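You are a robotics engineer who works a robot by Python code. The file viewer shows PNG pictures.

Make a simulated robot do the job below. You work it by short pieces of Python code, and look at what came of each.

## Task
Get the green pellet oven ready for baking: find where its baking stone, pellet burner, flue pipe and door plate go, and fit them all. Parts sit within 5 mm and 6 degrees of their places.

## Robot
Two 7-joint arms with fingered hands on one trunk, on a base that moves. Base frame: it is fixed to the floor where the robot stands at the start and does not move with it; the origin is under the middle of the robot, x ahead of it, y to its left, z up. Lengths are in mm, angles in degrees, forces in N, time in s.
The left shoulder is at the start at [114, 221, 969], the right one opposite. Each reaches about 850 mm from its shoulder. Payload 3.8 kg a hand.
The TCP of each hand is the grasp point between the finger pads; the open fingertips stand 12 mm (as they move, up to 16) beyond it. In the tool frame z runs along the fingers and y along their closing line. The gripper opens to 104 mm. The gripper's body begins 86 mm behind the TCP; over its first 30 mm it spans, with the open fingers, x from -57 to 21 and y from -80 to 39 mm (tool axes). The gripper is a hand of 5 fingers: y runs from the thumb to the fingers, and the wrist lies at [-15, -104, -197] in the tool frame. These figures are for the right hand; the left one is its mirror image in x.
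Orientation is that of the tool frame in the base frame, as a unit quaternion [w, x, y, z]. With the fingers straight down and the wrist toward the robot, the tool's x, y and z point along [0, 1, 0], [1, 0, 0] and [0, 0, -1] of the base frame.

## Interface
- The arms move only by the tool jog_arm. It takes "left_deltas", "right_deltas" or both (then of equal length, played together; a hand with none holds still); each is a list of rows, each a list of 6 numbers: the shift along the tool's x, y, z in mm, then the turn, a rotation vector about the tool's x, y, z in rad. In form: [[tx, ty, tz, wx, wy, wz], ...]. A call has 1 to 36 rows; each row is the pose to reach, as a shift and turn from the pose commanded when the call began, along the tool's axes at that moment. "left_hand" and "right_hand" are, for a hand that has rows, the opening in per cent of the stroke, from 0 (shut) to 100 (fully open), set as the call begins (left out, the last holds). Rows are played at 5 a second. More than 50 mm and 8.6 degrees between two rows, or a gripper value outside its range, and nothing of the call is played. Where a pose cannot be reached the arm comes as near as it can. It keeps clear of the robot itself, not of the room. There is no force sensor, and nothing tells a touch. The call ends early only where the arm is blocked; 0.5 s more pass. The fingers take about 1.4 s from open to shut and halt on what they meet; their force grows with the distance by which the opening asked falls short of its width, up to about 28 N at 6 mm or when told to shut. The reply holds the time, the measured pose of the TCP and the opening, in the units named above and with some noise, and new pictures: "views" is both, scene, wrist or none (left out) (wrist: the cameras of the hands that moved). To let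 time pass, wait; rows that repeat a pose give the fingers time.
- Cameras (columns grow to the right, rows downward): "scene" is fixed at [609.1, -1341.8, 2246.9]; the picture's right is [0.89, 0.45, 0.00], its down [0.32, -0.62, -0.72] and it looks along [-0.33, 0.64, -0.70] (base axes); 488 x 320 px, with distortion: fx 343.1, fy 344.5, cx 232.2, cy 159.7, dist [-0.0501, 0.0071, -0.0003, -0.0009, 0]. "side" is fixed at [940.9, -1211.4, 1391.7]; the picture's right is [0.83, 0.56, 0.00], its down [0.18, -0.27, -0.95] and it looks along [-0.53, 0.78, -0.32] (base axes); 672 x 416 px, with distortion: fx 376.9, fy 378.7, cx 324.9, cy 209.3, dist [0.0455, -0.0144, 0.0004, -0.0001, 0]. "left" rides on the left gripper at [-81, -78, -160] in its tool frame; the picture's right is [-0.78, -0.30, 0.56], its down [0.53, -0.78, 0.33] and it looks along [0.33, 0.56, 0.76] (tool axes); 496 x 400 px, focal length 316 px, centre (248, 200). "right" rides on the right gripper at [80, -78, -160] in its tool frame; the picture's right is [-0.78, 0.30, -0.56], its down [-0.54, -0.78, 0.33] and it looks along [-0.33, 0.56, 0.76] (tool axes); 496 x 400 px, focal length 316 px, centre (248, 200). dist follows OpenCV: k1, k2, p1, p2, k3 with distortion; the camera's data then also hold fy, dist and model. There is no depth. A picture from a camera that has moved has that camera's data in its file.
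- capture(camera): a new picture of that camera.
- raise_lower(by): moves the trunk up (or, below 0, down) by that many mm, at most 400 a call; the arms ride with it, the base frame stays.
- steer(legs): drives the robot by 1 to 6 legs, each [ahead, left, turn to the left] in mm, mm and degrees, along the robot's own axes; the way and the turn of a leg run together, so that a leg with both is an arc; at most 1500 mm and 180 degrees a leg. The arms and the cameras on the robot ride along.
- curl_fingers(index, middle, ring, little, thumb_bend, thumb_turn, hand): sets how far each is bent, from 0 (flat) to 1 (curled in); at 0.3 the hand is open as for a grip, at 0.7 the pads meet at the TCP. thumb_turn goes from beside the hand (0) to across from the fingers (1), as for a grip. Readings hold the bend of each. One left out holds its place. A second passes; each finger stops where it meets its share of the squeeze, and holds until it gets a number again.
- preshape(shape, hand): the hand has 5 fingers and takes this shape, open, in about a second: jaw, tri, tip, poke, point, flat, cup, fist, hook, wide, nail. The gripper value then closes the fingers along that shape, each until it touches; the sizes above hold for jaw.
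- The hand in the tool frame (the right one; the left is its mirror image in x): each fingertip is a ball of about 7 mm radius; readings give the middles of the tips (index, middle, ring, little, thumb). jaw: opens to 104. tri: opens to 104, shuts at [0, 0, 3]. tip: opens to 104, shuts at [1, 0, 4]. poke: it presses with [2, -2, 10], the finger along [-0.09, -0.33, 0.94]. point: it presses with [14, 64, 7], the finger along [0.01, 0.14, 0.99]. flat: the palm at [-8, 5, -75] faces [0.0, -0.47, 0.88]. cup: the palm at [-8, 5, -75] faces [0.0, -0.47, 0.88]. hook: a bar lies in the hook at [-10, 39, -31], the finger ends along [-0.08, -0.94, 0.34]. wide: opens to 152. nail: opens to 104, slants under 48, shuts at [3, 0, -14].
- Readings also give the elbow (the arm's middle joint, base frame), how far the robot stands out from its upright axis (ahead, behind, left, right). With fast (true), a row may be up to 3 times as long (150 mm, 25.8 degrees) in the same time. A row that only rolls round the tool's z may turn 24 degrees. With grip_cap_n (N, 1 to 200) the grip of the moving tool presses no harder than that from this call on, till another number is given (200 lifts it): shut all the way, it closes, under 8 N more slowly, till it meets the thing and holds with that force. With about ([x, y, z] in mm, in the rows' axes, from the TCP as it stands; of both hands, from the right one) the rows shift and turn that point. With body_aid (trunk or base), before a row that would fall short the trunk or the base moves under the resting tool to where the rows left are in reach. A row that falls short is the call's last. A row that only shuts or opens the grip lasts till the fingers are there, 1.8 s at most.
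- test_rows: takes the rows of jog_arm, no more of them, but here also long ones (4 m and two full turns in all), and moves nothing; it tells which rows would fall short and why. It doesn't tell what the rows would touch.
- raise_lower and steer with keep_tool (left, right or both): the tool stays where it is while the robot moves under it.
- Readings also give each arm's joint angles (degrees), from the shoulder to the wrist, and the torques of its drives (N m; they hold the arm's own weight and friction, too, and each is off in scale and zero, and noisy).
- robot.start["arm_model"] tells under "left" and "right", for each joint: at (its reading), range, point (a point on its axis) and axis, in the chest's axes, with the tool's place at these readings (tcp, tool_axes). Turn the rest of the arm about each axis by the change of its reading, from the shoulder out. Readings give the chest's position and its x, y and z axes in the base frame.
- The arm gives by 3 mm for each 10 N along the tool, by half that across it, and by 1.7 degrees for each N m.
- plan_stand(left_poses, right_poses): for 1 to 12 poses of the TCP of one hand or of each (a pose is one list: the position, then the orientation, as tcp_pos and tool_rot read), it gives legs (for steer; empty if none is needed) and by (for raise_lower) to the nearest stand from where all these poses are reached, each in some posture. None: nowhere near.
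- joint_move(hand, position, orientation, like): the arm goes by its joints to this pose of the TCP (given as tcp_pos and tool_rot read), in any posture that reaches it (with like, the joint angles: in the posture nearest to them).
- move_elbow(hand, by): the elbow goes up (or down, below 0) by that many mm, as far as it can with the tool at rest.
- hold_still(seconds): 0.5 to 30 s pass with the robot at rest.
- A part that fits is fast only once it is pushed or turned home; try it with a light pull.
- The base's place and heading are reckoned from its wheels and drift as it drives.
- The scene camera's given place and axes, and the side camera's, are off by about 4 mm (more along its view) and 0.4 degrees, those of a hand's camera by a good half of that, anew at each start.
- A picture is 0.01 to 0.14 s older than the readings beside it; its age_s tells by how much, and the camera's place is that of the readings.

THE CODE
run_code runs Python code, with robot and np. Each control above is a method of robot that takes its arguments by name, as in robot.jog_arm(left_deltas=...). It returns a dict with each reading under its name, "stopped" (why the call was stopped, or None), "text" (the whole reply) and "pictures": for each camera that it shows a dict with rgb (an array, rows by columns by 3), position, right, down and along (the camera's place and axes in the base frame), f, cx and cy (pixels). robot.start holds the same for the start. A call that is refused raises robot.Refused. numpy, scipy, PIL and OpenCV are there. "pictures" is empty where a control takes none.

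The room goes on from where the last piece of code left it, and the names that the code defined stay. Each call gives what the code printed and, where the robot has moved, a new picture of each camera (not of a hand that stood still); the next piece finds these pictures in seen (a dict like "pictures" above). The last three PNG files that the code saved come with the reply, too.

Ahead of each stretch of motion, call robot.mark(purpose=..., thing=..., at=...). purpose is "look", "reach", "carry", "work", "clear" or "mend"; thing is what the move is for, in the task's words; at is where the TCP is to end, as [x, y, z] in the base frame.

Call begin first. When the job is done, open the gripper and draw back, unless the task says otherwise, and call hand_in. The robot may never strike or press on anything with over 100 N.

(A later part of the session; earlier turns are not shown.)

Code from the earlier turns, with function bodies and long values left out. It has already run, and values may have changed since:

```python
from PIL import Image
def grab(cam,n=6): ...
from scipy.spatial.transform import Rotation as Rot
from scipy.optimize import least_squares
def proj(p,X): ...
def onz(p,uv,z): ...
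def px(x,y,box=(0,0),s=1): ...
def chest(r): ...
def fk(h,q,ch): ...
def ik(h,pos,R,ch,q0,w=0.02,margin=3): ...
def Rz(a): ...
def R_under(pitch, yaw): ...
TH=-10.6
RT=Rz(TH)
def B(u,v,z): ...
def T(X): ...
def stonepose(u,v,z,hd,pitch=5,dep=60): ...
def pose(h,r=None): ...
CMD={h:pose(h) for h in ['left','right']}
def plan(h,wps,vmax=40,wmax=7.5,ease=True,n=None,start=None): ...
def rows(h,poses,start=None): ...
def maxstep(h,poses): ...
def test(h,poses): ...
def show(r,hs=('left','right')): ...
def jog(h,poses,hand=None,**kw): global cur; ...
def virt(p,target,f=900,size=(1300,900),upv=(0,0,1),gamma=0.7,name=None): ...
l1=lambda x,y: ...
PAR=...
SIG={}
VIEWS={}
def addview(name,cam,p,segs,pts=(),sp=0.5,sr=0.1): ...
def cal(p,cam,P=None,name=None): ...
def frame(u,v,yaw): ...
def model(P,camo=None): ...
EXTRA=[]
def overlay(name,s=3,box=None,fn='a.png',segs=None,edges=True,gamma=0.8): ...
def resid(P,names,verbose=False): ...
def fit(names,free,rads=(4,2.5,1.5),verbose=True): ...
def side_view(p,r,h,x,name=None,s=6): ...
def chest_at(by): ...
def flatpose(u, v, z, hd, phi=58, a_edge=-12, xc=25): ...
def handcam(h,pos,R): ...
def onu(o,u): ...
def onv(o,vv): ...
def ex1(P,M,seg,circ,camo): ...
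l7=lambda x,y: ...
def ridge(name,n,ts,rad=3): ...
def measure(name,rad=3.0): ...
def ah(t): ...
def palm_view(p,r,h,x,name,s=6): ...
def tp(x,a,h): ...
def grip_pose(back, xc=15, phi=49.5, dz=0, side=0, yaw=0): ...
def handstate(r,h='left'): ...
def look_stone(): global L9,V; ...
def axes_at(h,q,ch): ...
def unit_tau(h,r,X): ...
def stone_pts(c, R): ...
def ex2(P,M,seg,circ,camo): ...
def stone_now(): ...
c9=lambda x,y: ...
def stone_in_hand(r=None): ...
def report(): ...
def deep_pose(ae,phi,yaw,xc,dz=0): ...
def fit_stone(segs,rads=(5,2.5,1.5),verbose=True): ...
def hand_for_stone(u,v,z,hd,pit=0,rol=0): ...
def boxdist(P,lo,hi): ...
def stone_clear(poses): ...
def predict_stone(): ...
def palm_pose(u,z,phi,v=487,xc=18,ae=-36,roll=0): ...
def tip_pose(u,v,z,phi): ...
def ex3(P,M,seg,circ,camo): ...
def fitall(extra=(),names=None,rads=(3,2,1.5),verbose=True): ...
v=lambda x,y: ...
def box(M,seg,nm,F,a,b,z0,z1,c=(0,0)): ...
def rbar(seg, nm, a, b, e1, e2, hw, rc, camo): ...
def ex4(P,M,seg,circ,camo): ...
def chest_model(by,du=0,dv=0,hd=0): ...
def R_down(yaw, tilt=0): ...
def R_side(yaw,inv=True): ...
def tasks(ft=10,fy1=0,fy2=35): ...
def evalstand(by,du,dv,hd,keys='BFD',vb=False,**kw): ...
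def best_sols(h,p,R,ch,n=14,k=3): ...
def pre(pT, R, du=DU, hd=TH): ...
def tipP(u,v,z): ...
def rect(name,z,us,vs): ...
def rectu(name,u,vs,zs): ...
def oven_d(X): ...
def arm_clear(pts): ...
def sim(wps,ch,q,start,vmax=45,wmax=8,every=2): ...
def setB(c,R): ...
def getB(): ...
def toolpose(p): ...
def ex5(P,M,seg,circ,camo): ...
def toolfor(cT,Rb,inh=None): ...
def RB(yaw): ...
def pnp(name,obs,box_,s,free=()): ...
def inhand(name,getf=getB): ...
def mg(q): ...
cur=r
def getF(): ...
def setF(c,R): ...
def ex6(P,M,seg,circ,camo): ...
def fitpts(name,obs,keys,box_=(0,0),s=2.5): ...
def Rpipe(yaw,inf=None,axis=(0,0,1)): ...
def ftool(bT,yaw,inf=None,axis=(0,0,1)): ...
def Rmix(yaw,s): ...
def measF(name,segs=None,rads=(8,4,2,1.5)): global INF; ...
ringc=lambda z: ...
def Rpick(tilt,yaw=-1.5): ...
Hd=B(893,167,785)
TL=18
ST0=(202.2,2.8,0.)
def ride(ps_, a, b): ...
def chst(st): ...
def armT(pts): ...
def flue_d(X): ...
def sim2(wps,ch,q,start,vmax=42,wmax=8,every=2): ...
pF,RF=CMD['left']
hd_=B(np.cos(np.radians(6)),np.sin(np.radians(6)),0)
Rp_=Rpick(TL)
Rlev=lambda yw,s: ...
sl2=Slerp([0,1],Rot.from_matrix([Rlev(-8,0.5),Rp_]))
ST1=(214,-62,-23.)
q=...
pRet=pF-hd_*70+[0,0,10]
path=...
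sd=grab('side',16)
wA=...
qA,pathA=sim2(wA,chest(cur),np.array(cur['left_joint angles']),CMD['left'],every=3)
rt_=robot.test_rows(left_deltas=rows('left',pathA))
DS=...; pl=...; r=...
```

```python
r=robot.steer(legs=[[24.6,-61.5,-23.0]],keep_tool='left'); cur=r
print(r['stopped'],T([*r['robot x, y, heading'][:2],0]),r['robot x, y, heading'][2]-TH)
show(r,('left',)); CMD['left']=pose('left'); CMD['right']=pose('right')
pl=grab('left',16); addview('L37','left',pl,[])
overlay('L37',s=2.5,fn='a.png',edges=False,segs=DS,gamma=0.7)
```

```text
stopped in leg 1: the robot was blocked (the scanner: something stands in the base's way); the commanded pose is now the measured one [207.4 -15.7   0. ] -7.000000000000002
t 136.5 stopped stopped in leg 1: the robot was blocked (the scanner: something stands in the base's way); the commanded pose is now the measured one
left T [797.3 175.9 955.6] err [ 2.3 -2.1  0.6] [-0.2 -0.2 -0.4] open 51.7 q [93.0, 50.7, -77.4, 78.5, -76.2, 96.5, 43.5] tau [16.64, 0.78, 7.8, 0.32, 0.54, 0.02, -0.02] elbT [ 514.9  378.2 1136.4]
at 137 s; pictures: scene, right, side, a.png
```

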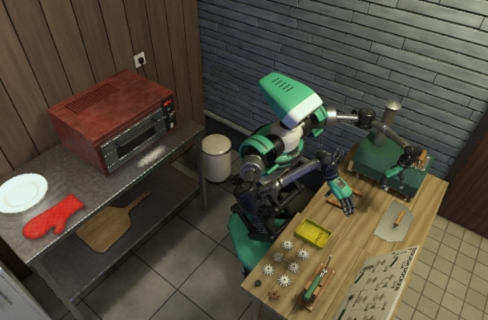

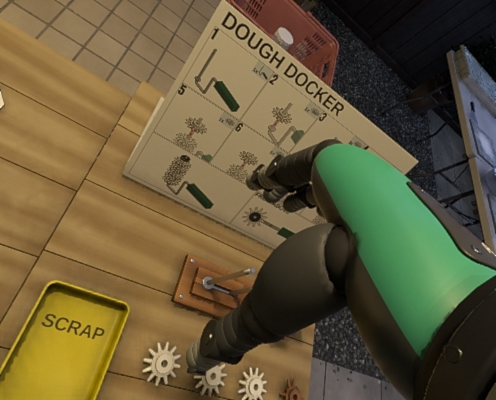

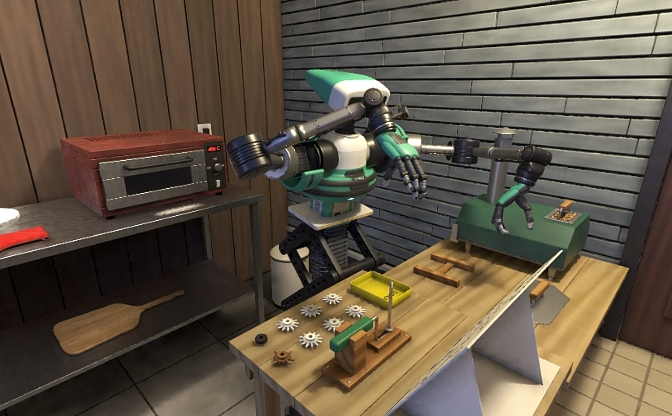

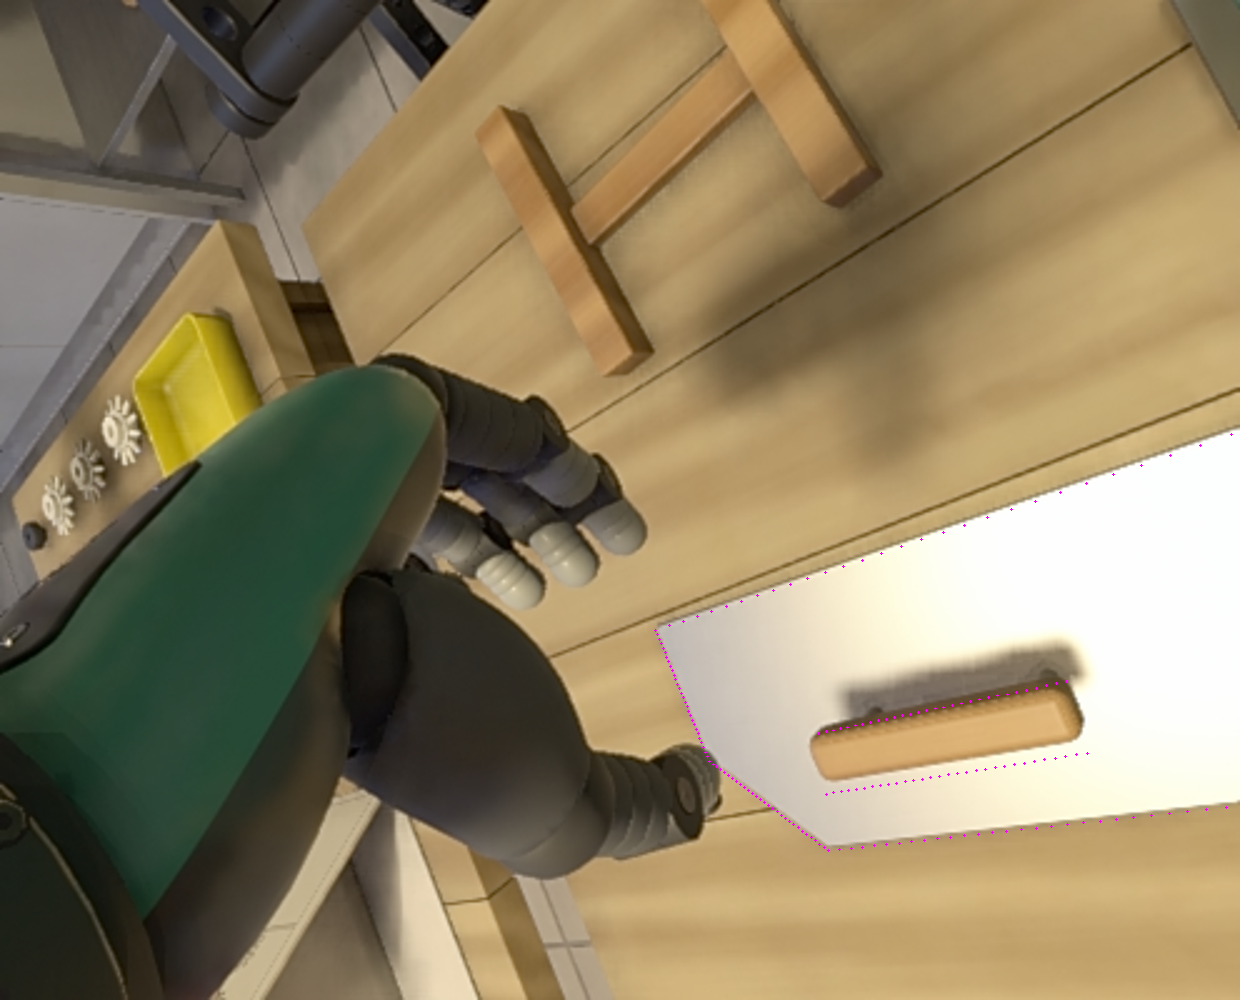

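```python
print({k:round(PAR[k],1) for k in PAR if k.startswith('d') and '_' not in k})
dsegs=[('db',0.03,0.85),('dt',0.05,0.9),('dr',0.1,0.85),('dsr',0.5,0.9),('dh1',0.1,0.9),('dh2',0.1,0.9)]
VIEWS['L36']['segs']=dsegs; VIEWS['L37']['segs']=dsegs
VIEWS['L31']['segs']=[('db',0.03,0.4),('dr',0.1,0.9),('dsr',0.1,0.9),('dh1',0.1,0.9),('dh2',0.1,0.9)]
PAR['dhu']-=4
fit(['L36','L31'],['du','dv','dy','dhu','dhz','dhw']+['L31_%d'%i for i in range(6)]+['L36_%d'%i for i in range(6)],rads=(5,3,1.5))
overlay('L36',s=5,box=(250,160,496,350),fn='a.png',gamma=1.0)
overlay('L31',s=8,box=(315,5,405,135),fn='b.png',gamma=0.8)
STc=(207.4,-15.7,-7.)
def chby(by,st):
    c,C=chest_model(by,st[0],st[1],TH+st[2]); return c,C
print(chest(cur)[0],chby(150,STc)[0])
```

```text
{'du': 816.7, 'dv': 169.0, 'dy': -1.5, 'dw': 143.9, 'dh1': 78.6, 'dh2': 136.2, 'dt': 94.2, 'dz': 743.7, 'dhu': 76.4, 'dhz': 785.2, 'dhw': 11.4, 'dhl': 108, 'dth': 3.5}
L36  db:-0.3/0.0 dt:0.3/0.2 dr:-0.1/0.2 dsr:0.3/0.0 dh1:-0.0/0.1 dh2:-0.0/0.1
L31  db:-0.0/0.0 dr:-0.0/0.1 dsr:0.1/0.4 dh1:-0.0/0.1
du=815.38(0.8) dv=168.67(1.1) dy=-1.58(0.2) dhu=78.34(0.4) dhz=779.58(0.9) dhw=9.17(0.1)
[ 210.9  -58.9 1152.6] [ 209.6  -56.3 1154.6]
at 137 s; pictures: a.png, b.png
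```

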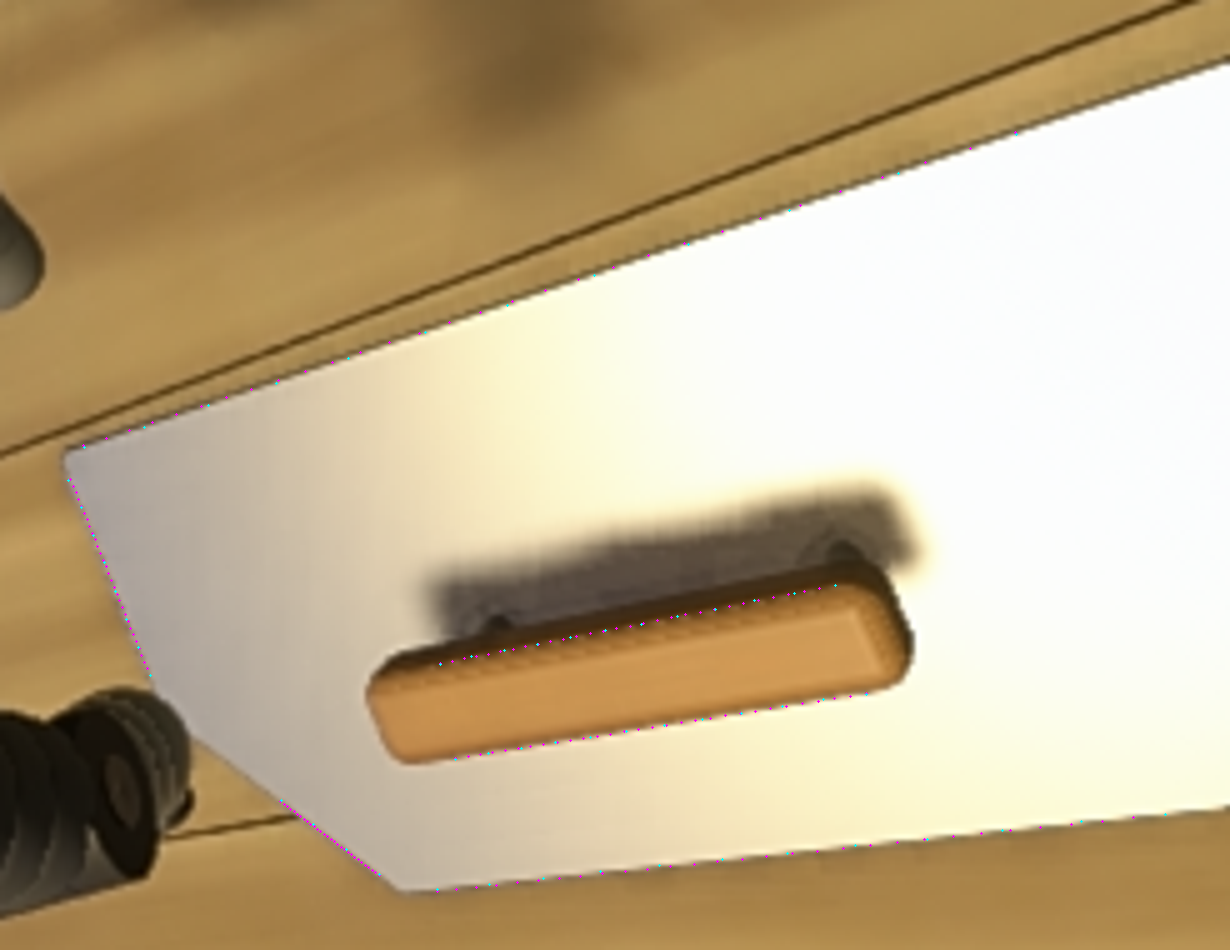

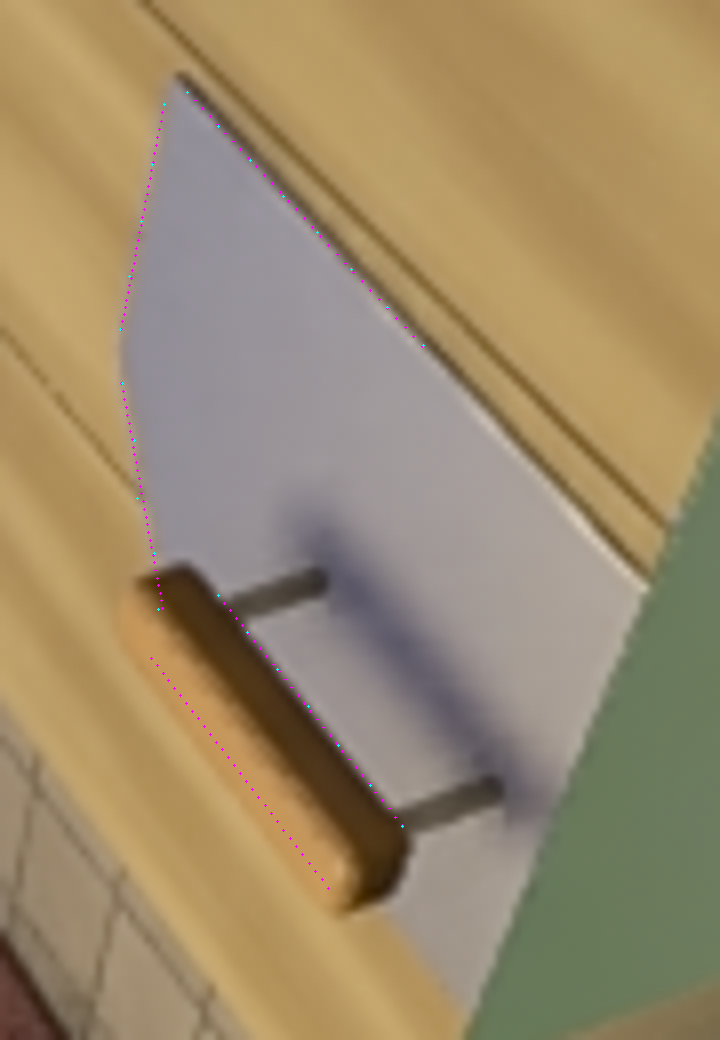

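```python
p31=cal(VIEWS['L31']['p'],'left',name='L31'); p36=cal(VIEWS['L36']['p'],'left',name='L36')
def dloc(X): return Rz(-PAR['dy'])@(T(X)-np.array([PAR['du'],PAR['dv'],0]))
print([dloc(onz(p31,px(*xy,(315,5),8),743.7)).round(1) for xy in((318,579),(494,789))],[dloc(onz(p36,px(*xy,(250,160),5),743.7)).round(1) for xy in((497,630),(843,558))])
def f(x):
    PAR.update(dhu=x[0],dhz=x[1],dhw=x[2]); out=[]
    for p_,box_,s_,obs in((p36,(250,160),5,{'dh1':[(420,647),(830,565)],'dh2':[(450,760),(860,693)]}),(p31,(315,5),8,{'dh1':[(222,597),(403,825)],'dh2':[(137,660),(315,893)]})):
        M=model(PAR,p_['position'])
        for n,pts in obs.items():
            uv=proj(p_,M[n](np.array([0,1.]))); tg=uv[1]-uv[0]; tg/=np.linalg.norm(tg)
            out+=[(px(*xy,box_,s_)-uv[0])@np.array([-tg[1],tg[0]]) for xy in pts]
    return out
s_=least_squares(f,[76,783,11]); f(s_.x); print(s_.x,np.round(s_.fun,1))
print([dloc(onz(p36,px(*xy,(250,160),5),s_.x[1]+2)).round(1) for xy in((378,725),(908,625))])
Hd=B(PAR['du']+PAR['dhu'],PAR['dv']-2,PAR['dhz']); print(T(Hd))
TL=20; Rp_=Rpick(TL,-1.6)
qn=np.array(cur['left_joint angles'])
h1=(B(832,172,900),Rp_)
q1,path1=sim2([h1],chest(cur),qn,CMD['left'],every=2)
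q=q1
for by in(120,90,60,40,20):
    q,e=ik('left',*h1,chby(by,STc),q,w=0.05); pts=fk('left',q,chby(by,STc))[2]; print(by,q.round(0),round(e,1),armT(pts),round(flue_d(pts[3])),round(oven_d(pts[3])))
    if by in(60,40,20): 
        q2,e=ik('left',Hd,Rp_,chby(by,STc),q,w=0.05); pts=fk('left',q2,chby(by,STc))[2]; print('   pick',q2.round(0),round(e,1),armT(pts),round(oven_d(pts[3])))
```

```text
[array([ 74.3, -40.3, 743.7]), array([ 74.1,  40.3, 743.7])] [array([ 74. , -41.2, 743.7]), array([ 74. ,  39.2, 743.7])]
[ 74.5 784.1  10.5] [-0.4  0.1  0.3 -0.1  0.1  0.3 -0.2 -0.2]
[array([ 76.4, -57.7, 786.1]), array([ 75.4,  55.2, 786.1])]
[889.8 166.7 784.1]
[801. 175. 950.] [ 93.  49. -78.  76. -77.  97.  42.] 0.0 elb [ 521.  368. 1134.] wr [ 809.  212. 1170.] flue 117 oven 180
[820. 173. 919.] [ 94.  39. -83.  63. -82. 102.  34.] 0.0 elb [ 547.  324. 1132.] wr [ 843.  178. 1142.] flue 144 oven 167
[832. 172. 900.] [ 94.  31. -86.  53. -86. 104.  28.] 0.0 elb [ 561.  289. 1129.] wr [ 862.  156. 1121.] flue 172 oven 160
120 [ 99.  34. -85.  59. -85. 107.  32.] 0.0 elb [ 569.  304. 1107.] wr [ 862.  156. 1121.] 156 198
90 [104.  37. -82.  64. -83. 111.  35.] 0.0 elb [ 576.  315. 1082.] wr [ 862.  156. 1121.] 144 171
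60 [113.  39. -88.  68. -77. 112.  37.] 0.0 elb [ 583.  324. 1073.] wr [ 862.  156. 1121.] 134 159
   pick [103.  25. -92.  42. -83. 102.  22.] 0.1 elb [ 608.  255. 1028.] wr [ 920.  151. 1005.] 168
40 [121.  40. -93.  70. -72. 112.  38.] 0.0 elb [ 586.  327. 1070.] wr [ 862.  156. 1121.] 130 154
   pick [110.  28. -97.  48. -78. 102.  25.] 0.1 elb [ 614.  270. 1023.] wr [ 920.  151. 1005.] 153
20 [128.  41. -98.  71. -67. 112.  39.] 0.0 elb [ 588.  329. 1067.] wr [ 862.  156. 1121.] 128 151
   pick [ 116.   30. -102.   53.  -73.  102.   27.] 0.0 elb [ 618.  280. 1019.] wr [ 920.  151. 1005.] 142
at 137 s; pictures: none, as the robot has not moved
```

```python
h1=(Hd-Rp_[:,2]*68+[0,0,100],Rpick(28,-1.6))
q1,path1=sim2([h1],chest(cur),qn,CMD['left'],vmax=25,wmax=5,every=2)
q=q1
for by in(120,90,50):
    q,e=ik('left',h1[0]-[0,0,150-by],h1[1],chby(by,STc),q,w=0.05); pts=fk('left',q,chby(by,STc))[2]; print(by,q.round(0),round(e,1),armT(pts),round(flue_d(pts[3])),round(oven_d(pts[3])))
rt_=robot.test_rows(left_deltas=rows('left',path1)); print(len(path1),rt_['text'][:60])
if 'every row' in rt_['text']:
    r=jog('left',path1)
    r=robot.raise_lower(by=-100); cur=r; show(r); CMD['left']=pose('left'); CMD['right']=pose('right'); print(r['chest position'],r['trunk travel left (down, up)'])
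    pl=grab('left',16); addview('L38','left',pl,[])
    overlay('L38',s=2.5,fn='a.png',edges=False,segs=DS,gamma=0.9)
```

```text
[803. 175. 955.] [ 93.  49. -78.  76. -77.  97.  42.] 0.0 elb [ 520.  369. 1136.] wr [ 807.  213. 1175.] flue 117 oven 182
[832. 172. 952.] [ 96.  41. -81.  66. -83. 100.  37.] 0.0 elb [ 543.  334. 1143.] wr [ 835.  185. 1175.] flue 136 oven 177
[861. 168. 949.] [ 98.  32. -85.  54. -88. 102.  29.] 0.0 elb [ 561.  292. 1149.] wr [ 861.  158. 1172.] flue 170 oven 172
[867. 167. 948.] [ 98.  30. -85.  52. -89. 102.  27.] 0.0 elb [ 564.  283. 1151.] wr [ 866.  152. 1171.] flue 178 oven 171
120 [101.  33. -84.  57. -89. 102.  30.] 0.0 elb [ 571.  297. 1116.] wr [ 866.  152. 1141.] 163 209
90 [103.  36. -83.  63. -88. 103.  33.] 0.0 elb [ 579.  310. 1080.] wr [ 866.  152. 1111.] 148 171
50 [106.  40. -81.  70. -88. 105.  36.] 0.0 elb [ 588.  325. 1031.] wr [ 866.  152. 1071.] 133 121
6 every row is in reach
left fingertips at the last pose, as n
t 138.1 stopped None
left T [865.7 169.2 948.4] err [-0.8  1.9  0.4] [0.  0.4 0.2] open 51.7 q [98.2, 30.4, -84.7, 52.2, -89.0, 102.5, 27.9] tau [19.55, 0.66, 6.06, 0.46, 0.01, 0.22, 0.07] elbT [ 563.5  286.  1149.3]
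t 139.9 stopped None
left T [864.9 168.4 850.8] err [ -1.7   1.1 -97.2] [ 0.1 -0.1  0.2] open 51.7 q [101.5, 38.7, -74.3, 69.1, -92.9, 107.8, 36.0] tau [18.3, -0.66, 6.93, 0.66, 0.22, 0.25, 0.02] elbT [ 590.   320.9 1015. ]
right T [ 647.2 -244.9 1041.6] err [ -0.4  -0.4 -98.2] [-0.2 -0.2  0.2] open 103.6 q [108.5, 55.3, -51.6, 124.6, -101.5, 107.7, -119.1] tau [9.1, 0.67, 6.35, -0.95, -0.72, -0.39, 0.29] elbT [ 423.9 -496.3 1056.7]
[248.2, -71.2, 1043.0] [-125.0, 332.0]
at 140 s; pictures: scene, right, left, side, a.png
```

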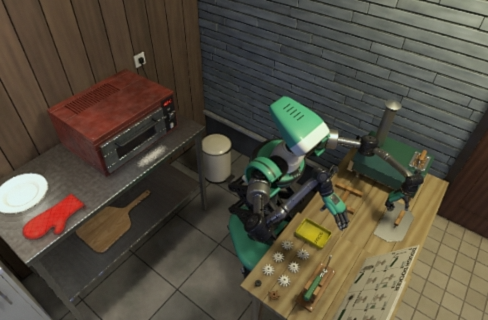

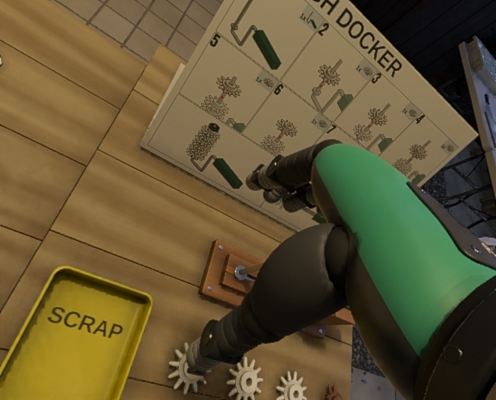

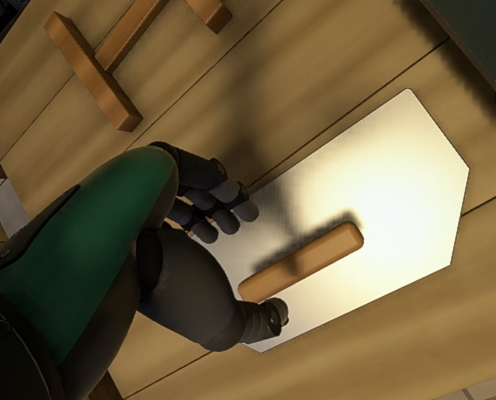

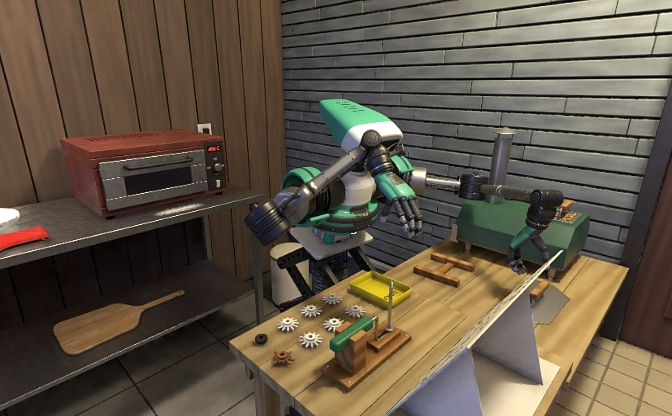

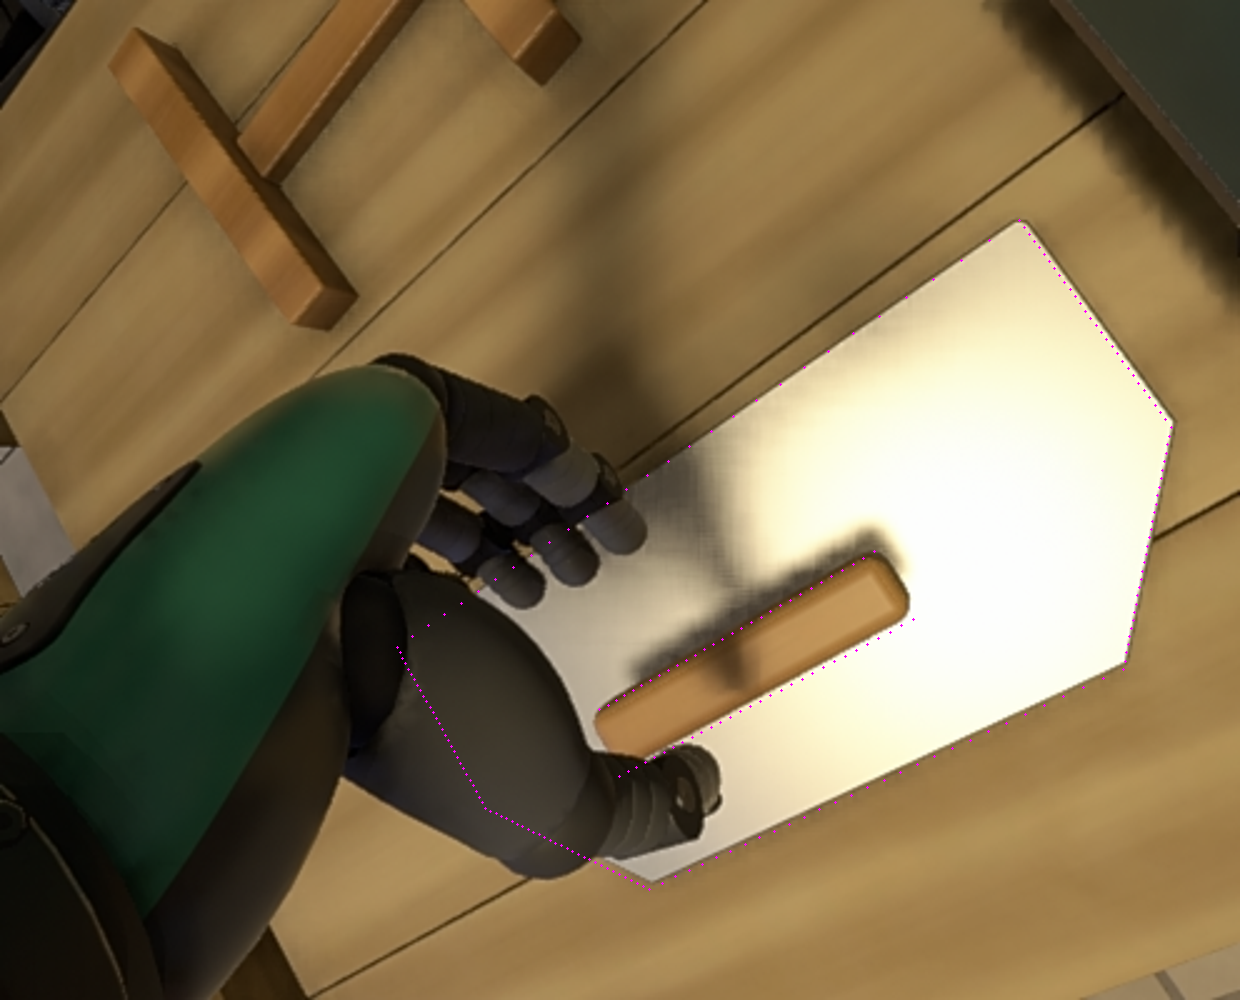

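```python
VIEWS['L38']['segs']=[('db',0.5,0.97),('dt',0.05,0.95),('dl',0.1,0.9),('dsl',0.1,0.9),('dsr',0.8,0.95)]
VIEWS['L36']['segs']=[('db',0.03,0.85),('dt',0.05,0.9),('dr',0.1,0.85),('dsr',0.5,0.9)]
SIG['L36_0']=SIG['L36_1']=SIG['L36_2']=(0.,1.0)
fit(['L38','L36'],['du','dv','dy','dw','dh1','dh2','dt']+['L36_%d'%i for i in range(6)],rads=(3,2,1.5))
overlay('L38',s=4,box=(220,70,490,370),fn='a.png',gamma=1.0,segs=DS)
Hd=B(PAR['du'],PAR['dv'],PAR['dhz'])+RT@Rz(PAR['dy'])@np.array([74.3,2,0]); print(T(Hd))
TL=18; Rp_=Rpick(TL,PAR['dy']); Gd=Hd+Rp_[:,2]*2.5
qn=np.array(cur['left_joint angles'])
q2,path=sim2([(Gd-Rp_[:,2]*25,Rpick(TL+2,PAR['dy'])),(Gd,Rp_)],chest(cur),qn,CMD['left'],vmax=18,wmax=4,every=1)
rt_=robot.test_rows(left_deltas=rows('left',path)); print(len(path),rt_['text'][:300])
```

```text
L38  db:-0.0/0.1 dt:0.0/0.1 dl:-0.1/0.1 dsl:0.0/0.1 dsr:0.1/0.0
L36  db:0.1/0.1 dt:-0.0/0.2 dr:-0.1/0.2 dsr:0.2/0.1
du=815.30(0.2) dv=170.90(0.3) dy=-1.61(0.1) dw=142.80(0.3) dh1=77.83(0.4) dh2=134.56(0.2) dt=93.39(0.3)
[889.6 170.8 784.1]
[867. 169. 846.] [101.  38. -75.  67. -93. 108.  35.] 0.0 elb [ 587.  315. 1018.] wr [ 869.  153. 1069.] flue 142 oven 117
[871. 169. 836.] [101.  36. -75.  63. -93. 108.  33.] 0.0 elb [ 591.  306. 1016.] wr [ 880.  154. 1059.] flue 151 oven 122
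[876. 170. 823.] [101.  33. -76.  57. -93. 109.  30.] 0.0 elb [ 597.  291. 1014.] wr [ 894.  155. 1046.] flue 165 oven 131
[881. 171. 810.] [101.  29. -77.  50. -93. 109.  26.] 0.0 elb [ 602.  274. 1011.] wr [ 908.  155. 1031.] flue 182 oven 142
[886. 171. 797.] [100.  26. -78.  43. -94. 109.  23.] 0.0 elb [ 606.  258. 1009.] wr [ 919.  155. 1017.] flue 198 oven 135
[889. 171. 786.] [100.  23. -78.  38. -94. 108.  20.] 0.0 elb [ 609.  245. 1007.] wr [ 925.  155. 1007.] flue 211 oven 128
[890. 171. 782.] [100.  22. -79.  35. -95. 108.  19.] 0.0 elb [ 610.  238. 1006.] wr [ 928.  155. 1002.] flue 218 oven 126
7 every row is in reach
left fingertips at the last pose, as now bent (base frame): [[879.0, 17.0, 765.0], [875.0, 0.0, 765.0], [870.0, -16.0, 768.0], [861.0, -30.0, 780.0], [938.0, -3.0, 787.0]]
at 140 s; pictures: scene, side, a.png
```

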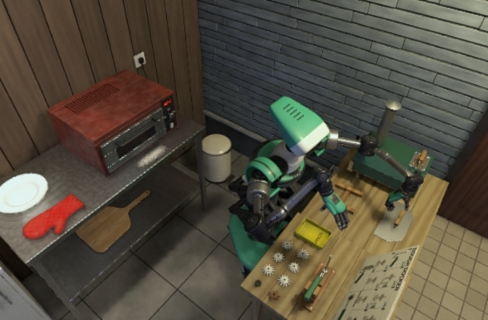

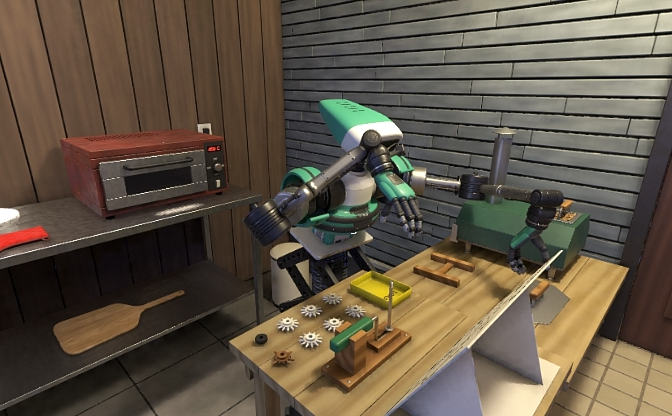

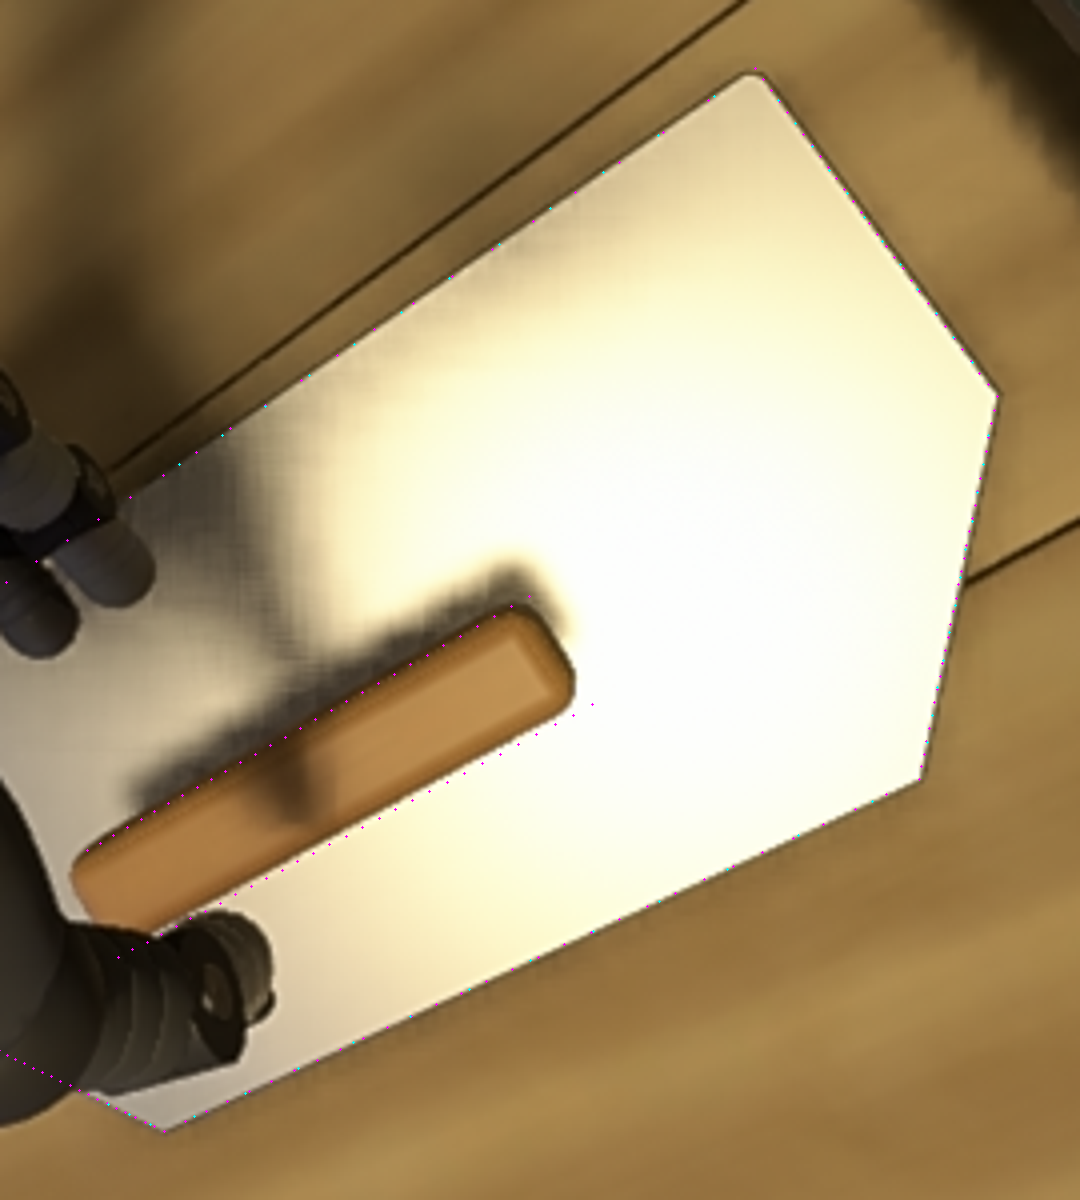

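```python
PAR['dhu']=73.7
path=[(p-B(0.6,0,0),R) for p,R in path]
r=jog('left',path); tauD0=np.array(r['left_joint torques'])
pl=grab('left',12); addview('L39','left',pl,[])
overlay('L39',s=2.5,fn='a.png',edges=False,segs=DS,gamma=0.9)
r=jog('left',[CMD['left']],hand=0); print(r['left_bend'],r['left_fingertips'])
pl=grab('left',12); addview('L40','left',pl,[])
overlay('L40',s=2.5,fn='b.png',edges=False,segs=DS,gamma=0.9)
sd=grab('side',12); Image.fromarray(np.asarray(sd['rgb']).astype('uint8')).crop((490,230,590,330)).resize((1000,1000),Image.BICUBIC).save('c.png')
```

```text
t 141.7 stopped None
left T [890.  169.8 779.6] err [ 0.1 -1.  -2.1] [-0.2 -0.  -0.2] open 51.7 q [100.1, 23.0, -80.8, 37.2, -92.3, 107.3, 19.9] tau [20.72, 0.56, 4.78, 1.15, 0.13, 0.38, 0.06] elbT [ 612.6  244.4 1007.1]
t 144.6 stopped None
left T [889.4 170.1 779.9] err [-0.4 -0.7 -1.8] [-0.2 -0.2 -0.2] open 11.7 q [100.0, 23.7, -80.7, 38.6, -92.3, 107.2, 20.7] tau [23.58, -0.36, 5.99, 0.73, 0.24, 0.85, -0.02] elbT [ 610.4  245.9 1005.9]
[0.68, 0.71, 0.68, 0.68, 0.66, 1.0] [[-4.5, 12.1, 2.9], [11.0, 6.9, 2.1], [27.6, 10.7, -0.1], [41.9, 12.5, -12.0], [-2.4, -7.9, 1.4]]
at 145 s; pictures: scene, left, side, a.png, b.png, c.png
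```

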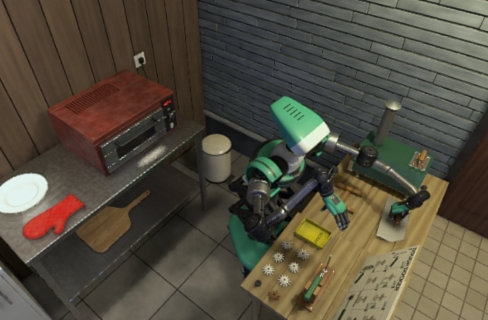

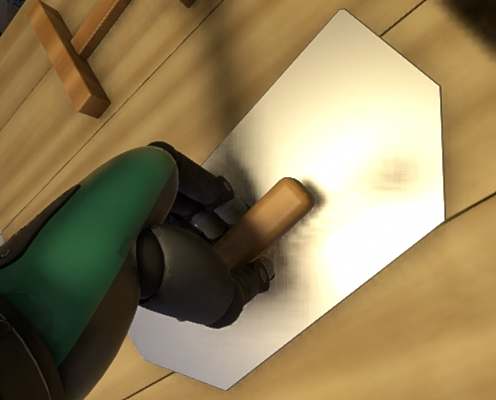

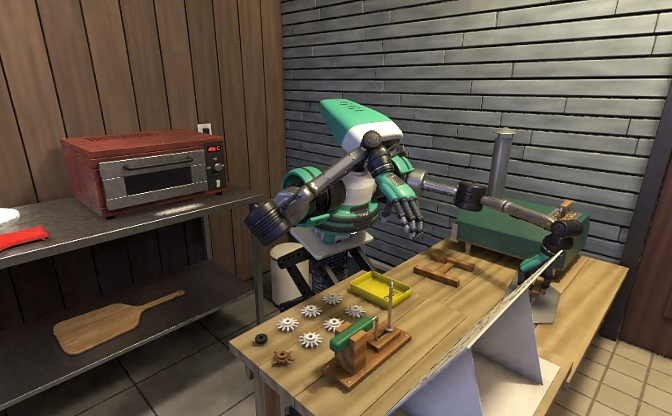

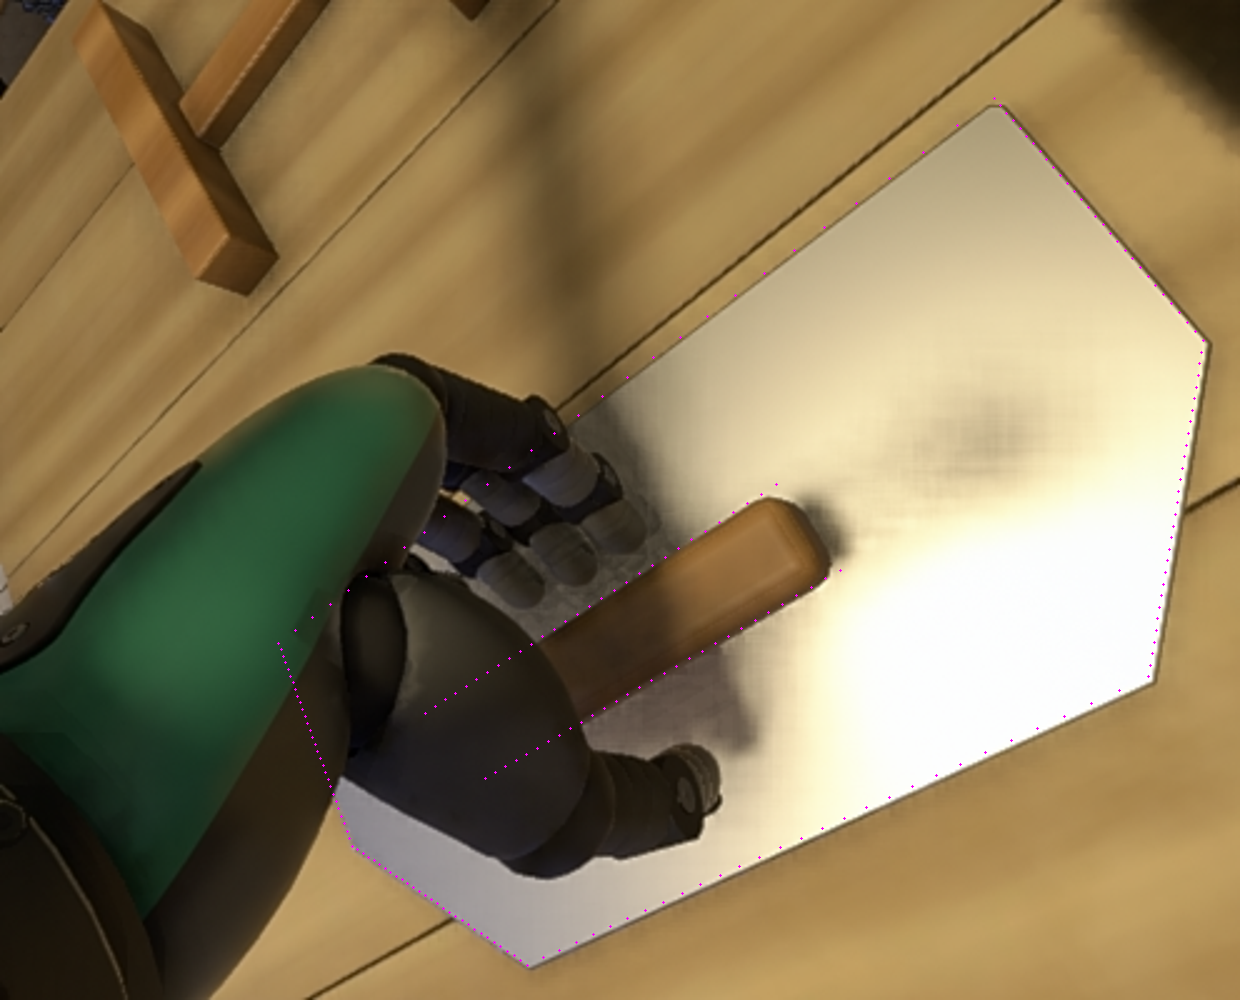

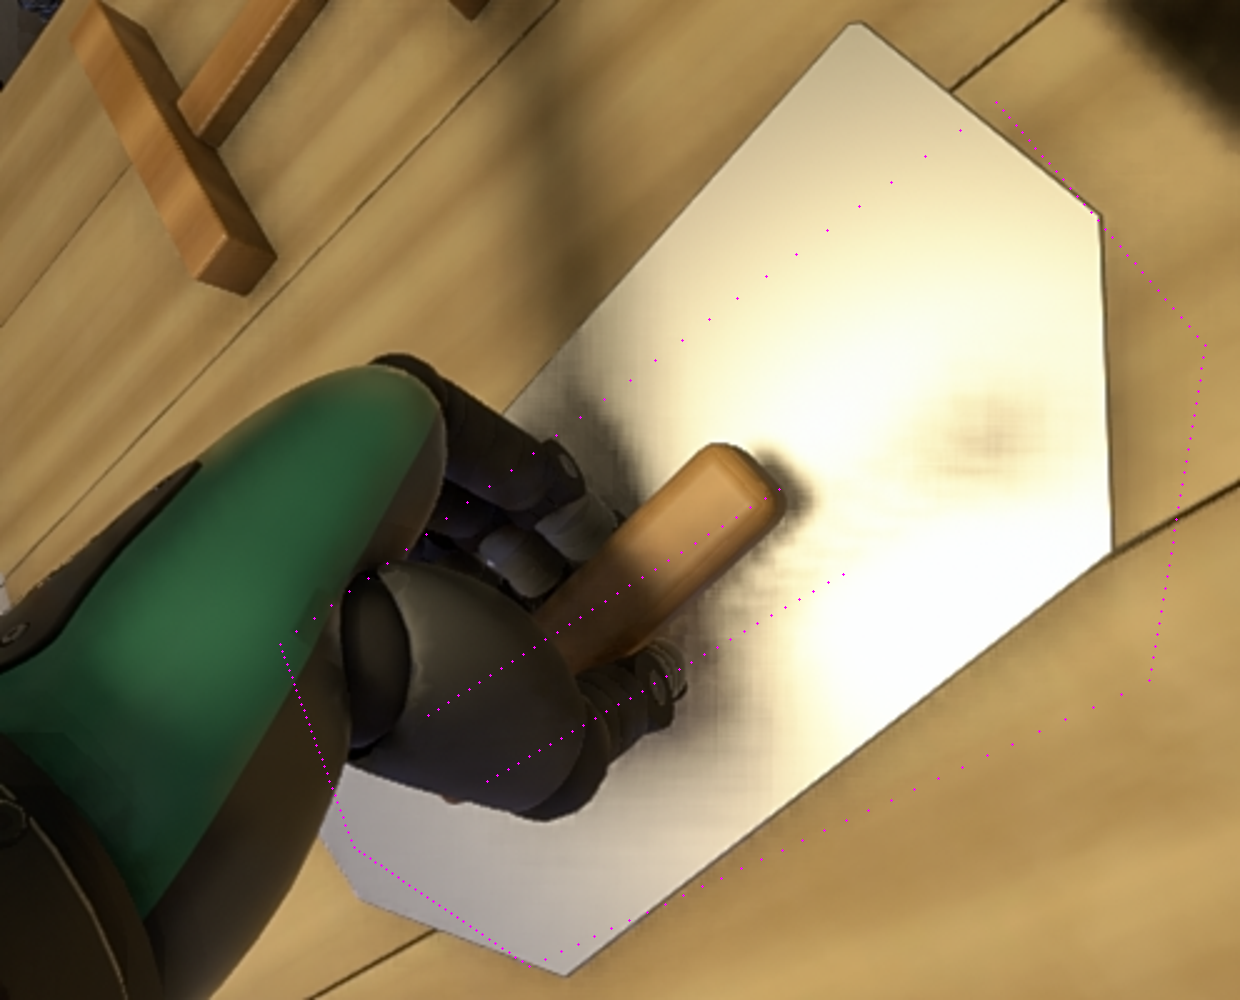

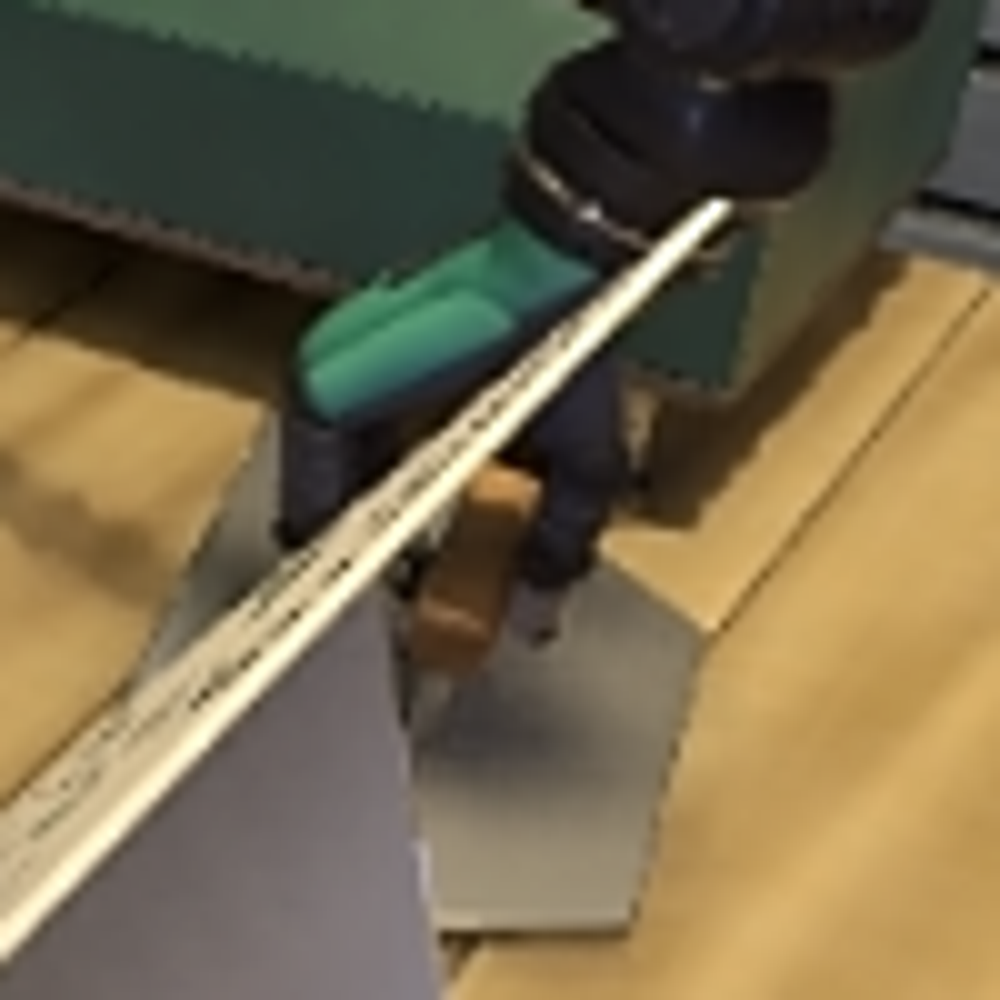

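```python
VIEWS['L39']['segs']=[('db',0.55,0.95),('dt',0.05,0.95),('dl',0.1,0.9),('dsl',0.1,0.9),('dsr',0.1,0.9),('dr',0.75,0.95)]
SIG['dz']=(743.5,1.5)
fit(['L39','L38','L36'],['du','dv','dy','dw','dh1','dh2','dt','dz']+['L%d_%d'%(k,i) for i in range(6) for k in(36,38,39)],rads=(3,2,1.5))
# door frame: origin bottom-edge centre of the outer face; e1 toward the top, e2 to its left, e3 outward (to the handle)
DK=['Du','Dv','Dz','Da','Db','Dc']; DREF=[np.eye(3)]
def getD(P=None):
    P=P or PAR; return B(P['Du'],P['Dv'],P['Dz']),RT@Rot.from_rotvec(np.radians([P['Da'],P['Db'],P['Dc']])).as_matrix()@DREF[0]
def setD(c,R):
    PAR.update(zip(('Du','Dv','Dz'),map(float,T(c)))); PAR.update(zip(('Da','Db','Dc'),map(float,np.degrees(Rot.from_matrix(RT.T@R@DREF[0].T).as_rotvec()))))
def ex7(P,M,seg,circ,camo):
    if 'Du' not in P: return
    c,R=getD(P); F=lambda a,b,z=0: c+R@np.array([a,b,z],float); w,h1,h2,t=[P[k] for k in('dw','dh1','dh2','dt')]
    seg('Db',F(0,-w),F(0,w));seg('Dt',F(h2,-t),F(h2,t))
    for s,nm in((-1,'r'),(1,'l')): seg('D'+nm,F(0,s*w),F(h1,s*w));seg('Ds'+nm,F(h1,s*w),F(h2,s*t))
    rbar(seg,'Dh',F(P['dhu'],-54,HZ),F(P['dhu'],54,HZ),R[:,0],R[:,2],P['dhw'],5.5,camo)
HZ=40.5
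EXTRA[:]=[e for e in EXTRA if e.__name__!='ex7']+[ex7]
setD(B(PAR['du']+3,PAR['dv']-20,750),RT@Rz(15))
fitpts('L40',{'Db':[(520,395),(700,197),(840,35)],'Dl':[(880,35),(1090,205)],'Dsl':[(1103,240),(1111,530)],'Dt':[(1090,570),(800,795),(590,958)],'Dsr':[(540,964),(380,905)],'Dr':[(335,860)]},DK)
VIEWS['L40']['segs']=[('Db',0.55,0.95),('Dt',0.05,0.95),('Dl',0.1,0.9),('Dsl',0.1,0.9),('Dsr',0.1,0.9),('Dr',0.75,0.95),('Dh1',0.7,0.9),('Dh2',0.7,0.9)]
fit(['L40'],DK,rads=(3,1.5))
overlay('L40',s=2.5,fn='a.png',gamma=0.9)
def dinfo(name):
    c,R=getD(); p,Rt=toolpose(VIEWS[name]['p']); print('handle in tool',Rt.T@(c+R@np.array([PAR['dhu'],0,HZ])-p),'\naxes in tool x100\n',(Rt.T@R*100).round(0).T)
    print('corners',[T(c+R@np.array([a,b,0])).round(1) for a,b in((0,-PAR['dw']),(0,PAR['dw']),(PAR['dh2'],-PAR['dt']),(PAR['dh2'],PAR['dt']))])
dinfo('L40')
```

```text
L39  db:-0.0/0.1 dt:0.1/0.1 dl:-0.0/0.1 dsl:0.0/0.1 dsr:0.1/0.3 dr:-0.2/0.2
L38  db:0.0/0.1 dt:-0.0/0.1 dl:-0.1/0.1 dsl:0.1/0.1 dsr:0.1/0.0
L36  db:0.1/0.1 dt:-0.0/0.2 dr:-0.1/0.2 dsr:0.2/0.1
du=815.50(0.5) dv=170.27(0.6) dy=-1.62(0.1) dw=143.74(0.7) dh1=78.23(0.4) dh2=135.18(0.6) dt=94.02(0.5) dz=742.37(1.1)
{'Du': np.float64(806.75), 'Dv': np.float64(157.28), 'Dz': np.float64(759.58), 'Da': np.float64(-0.08), 'Db': np.float64(6.6), 'Dc': np.float64(8.79)} [-0.1  0.9 -0.4  0.2 -0.7  0.1  0.6  0.2  0.2  0.2 -0.2 -0.4  0.5]
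L40  Db:0.0/0.2 Dt:-0.0/0.0 Dl:-0.0/0.1 Dsl:0.0/0.2 Dsr:0.2/0.1 Dr:-0.7/0.1 Dh1:0.6/0.5 Dh2:-0.5/0.1
Du=806.28(0.1) Dv=156.68(0.1) Dz=758.72(0.2) Da=0.06(0.2) Db=5.76(0.1) Dc=8.81(0.1)
handle in tool [  2.8   3.9 -14.6] 
axes in tool x100
 [[-18. -90.  40.]
 [-98.  17.  -7.]
 [ -1. -41. -91.]]
corners [array([828.2,  14.6, 757.4]), array([784.3, 298.7, 760. ]), array([953.6,  84.4, 744.4]), array([924.8, 270.3, 746. ])]
at 145 s; pictures: a.png
```

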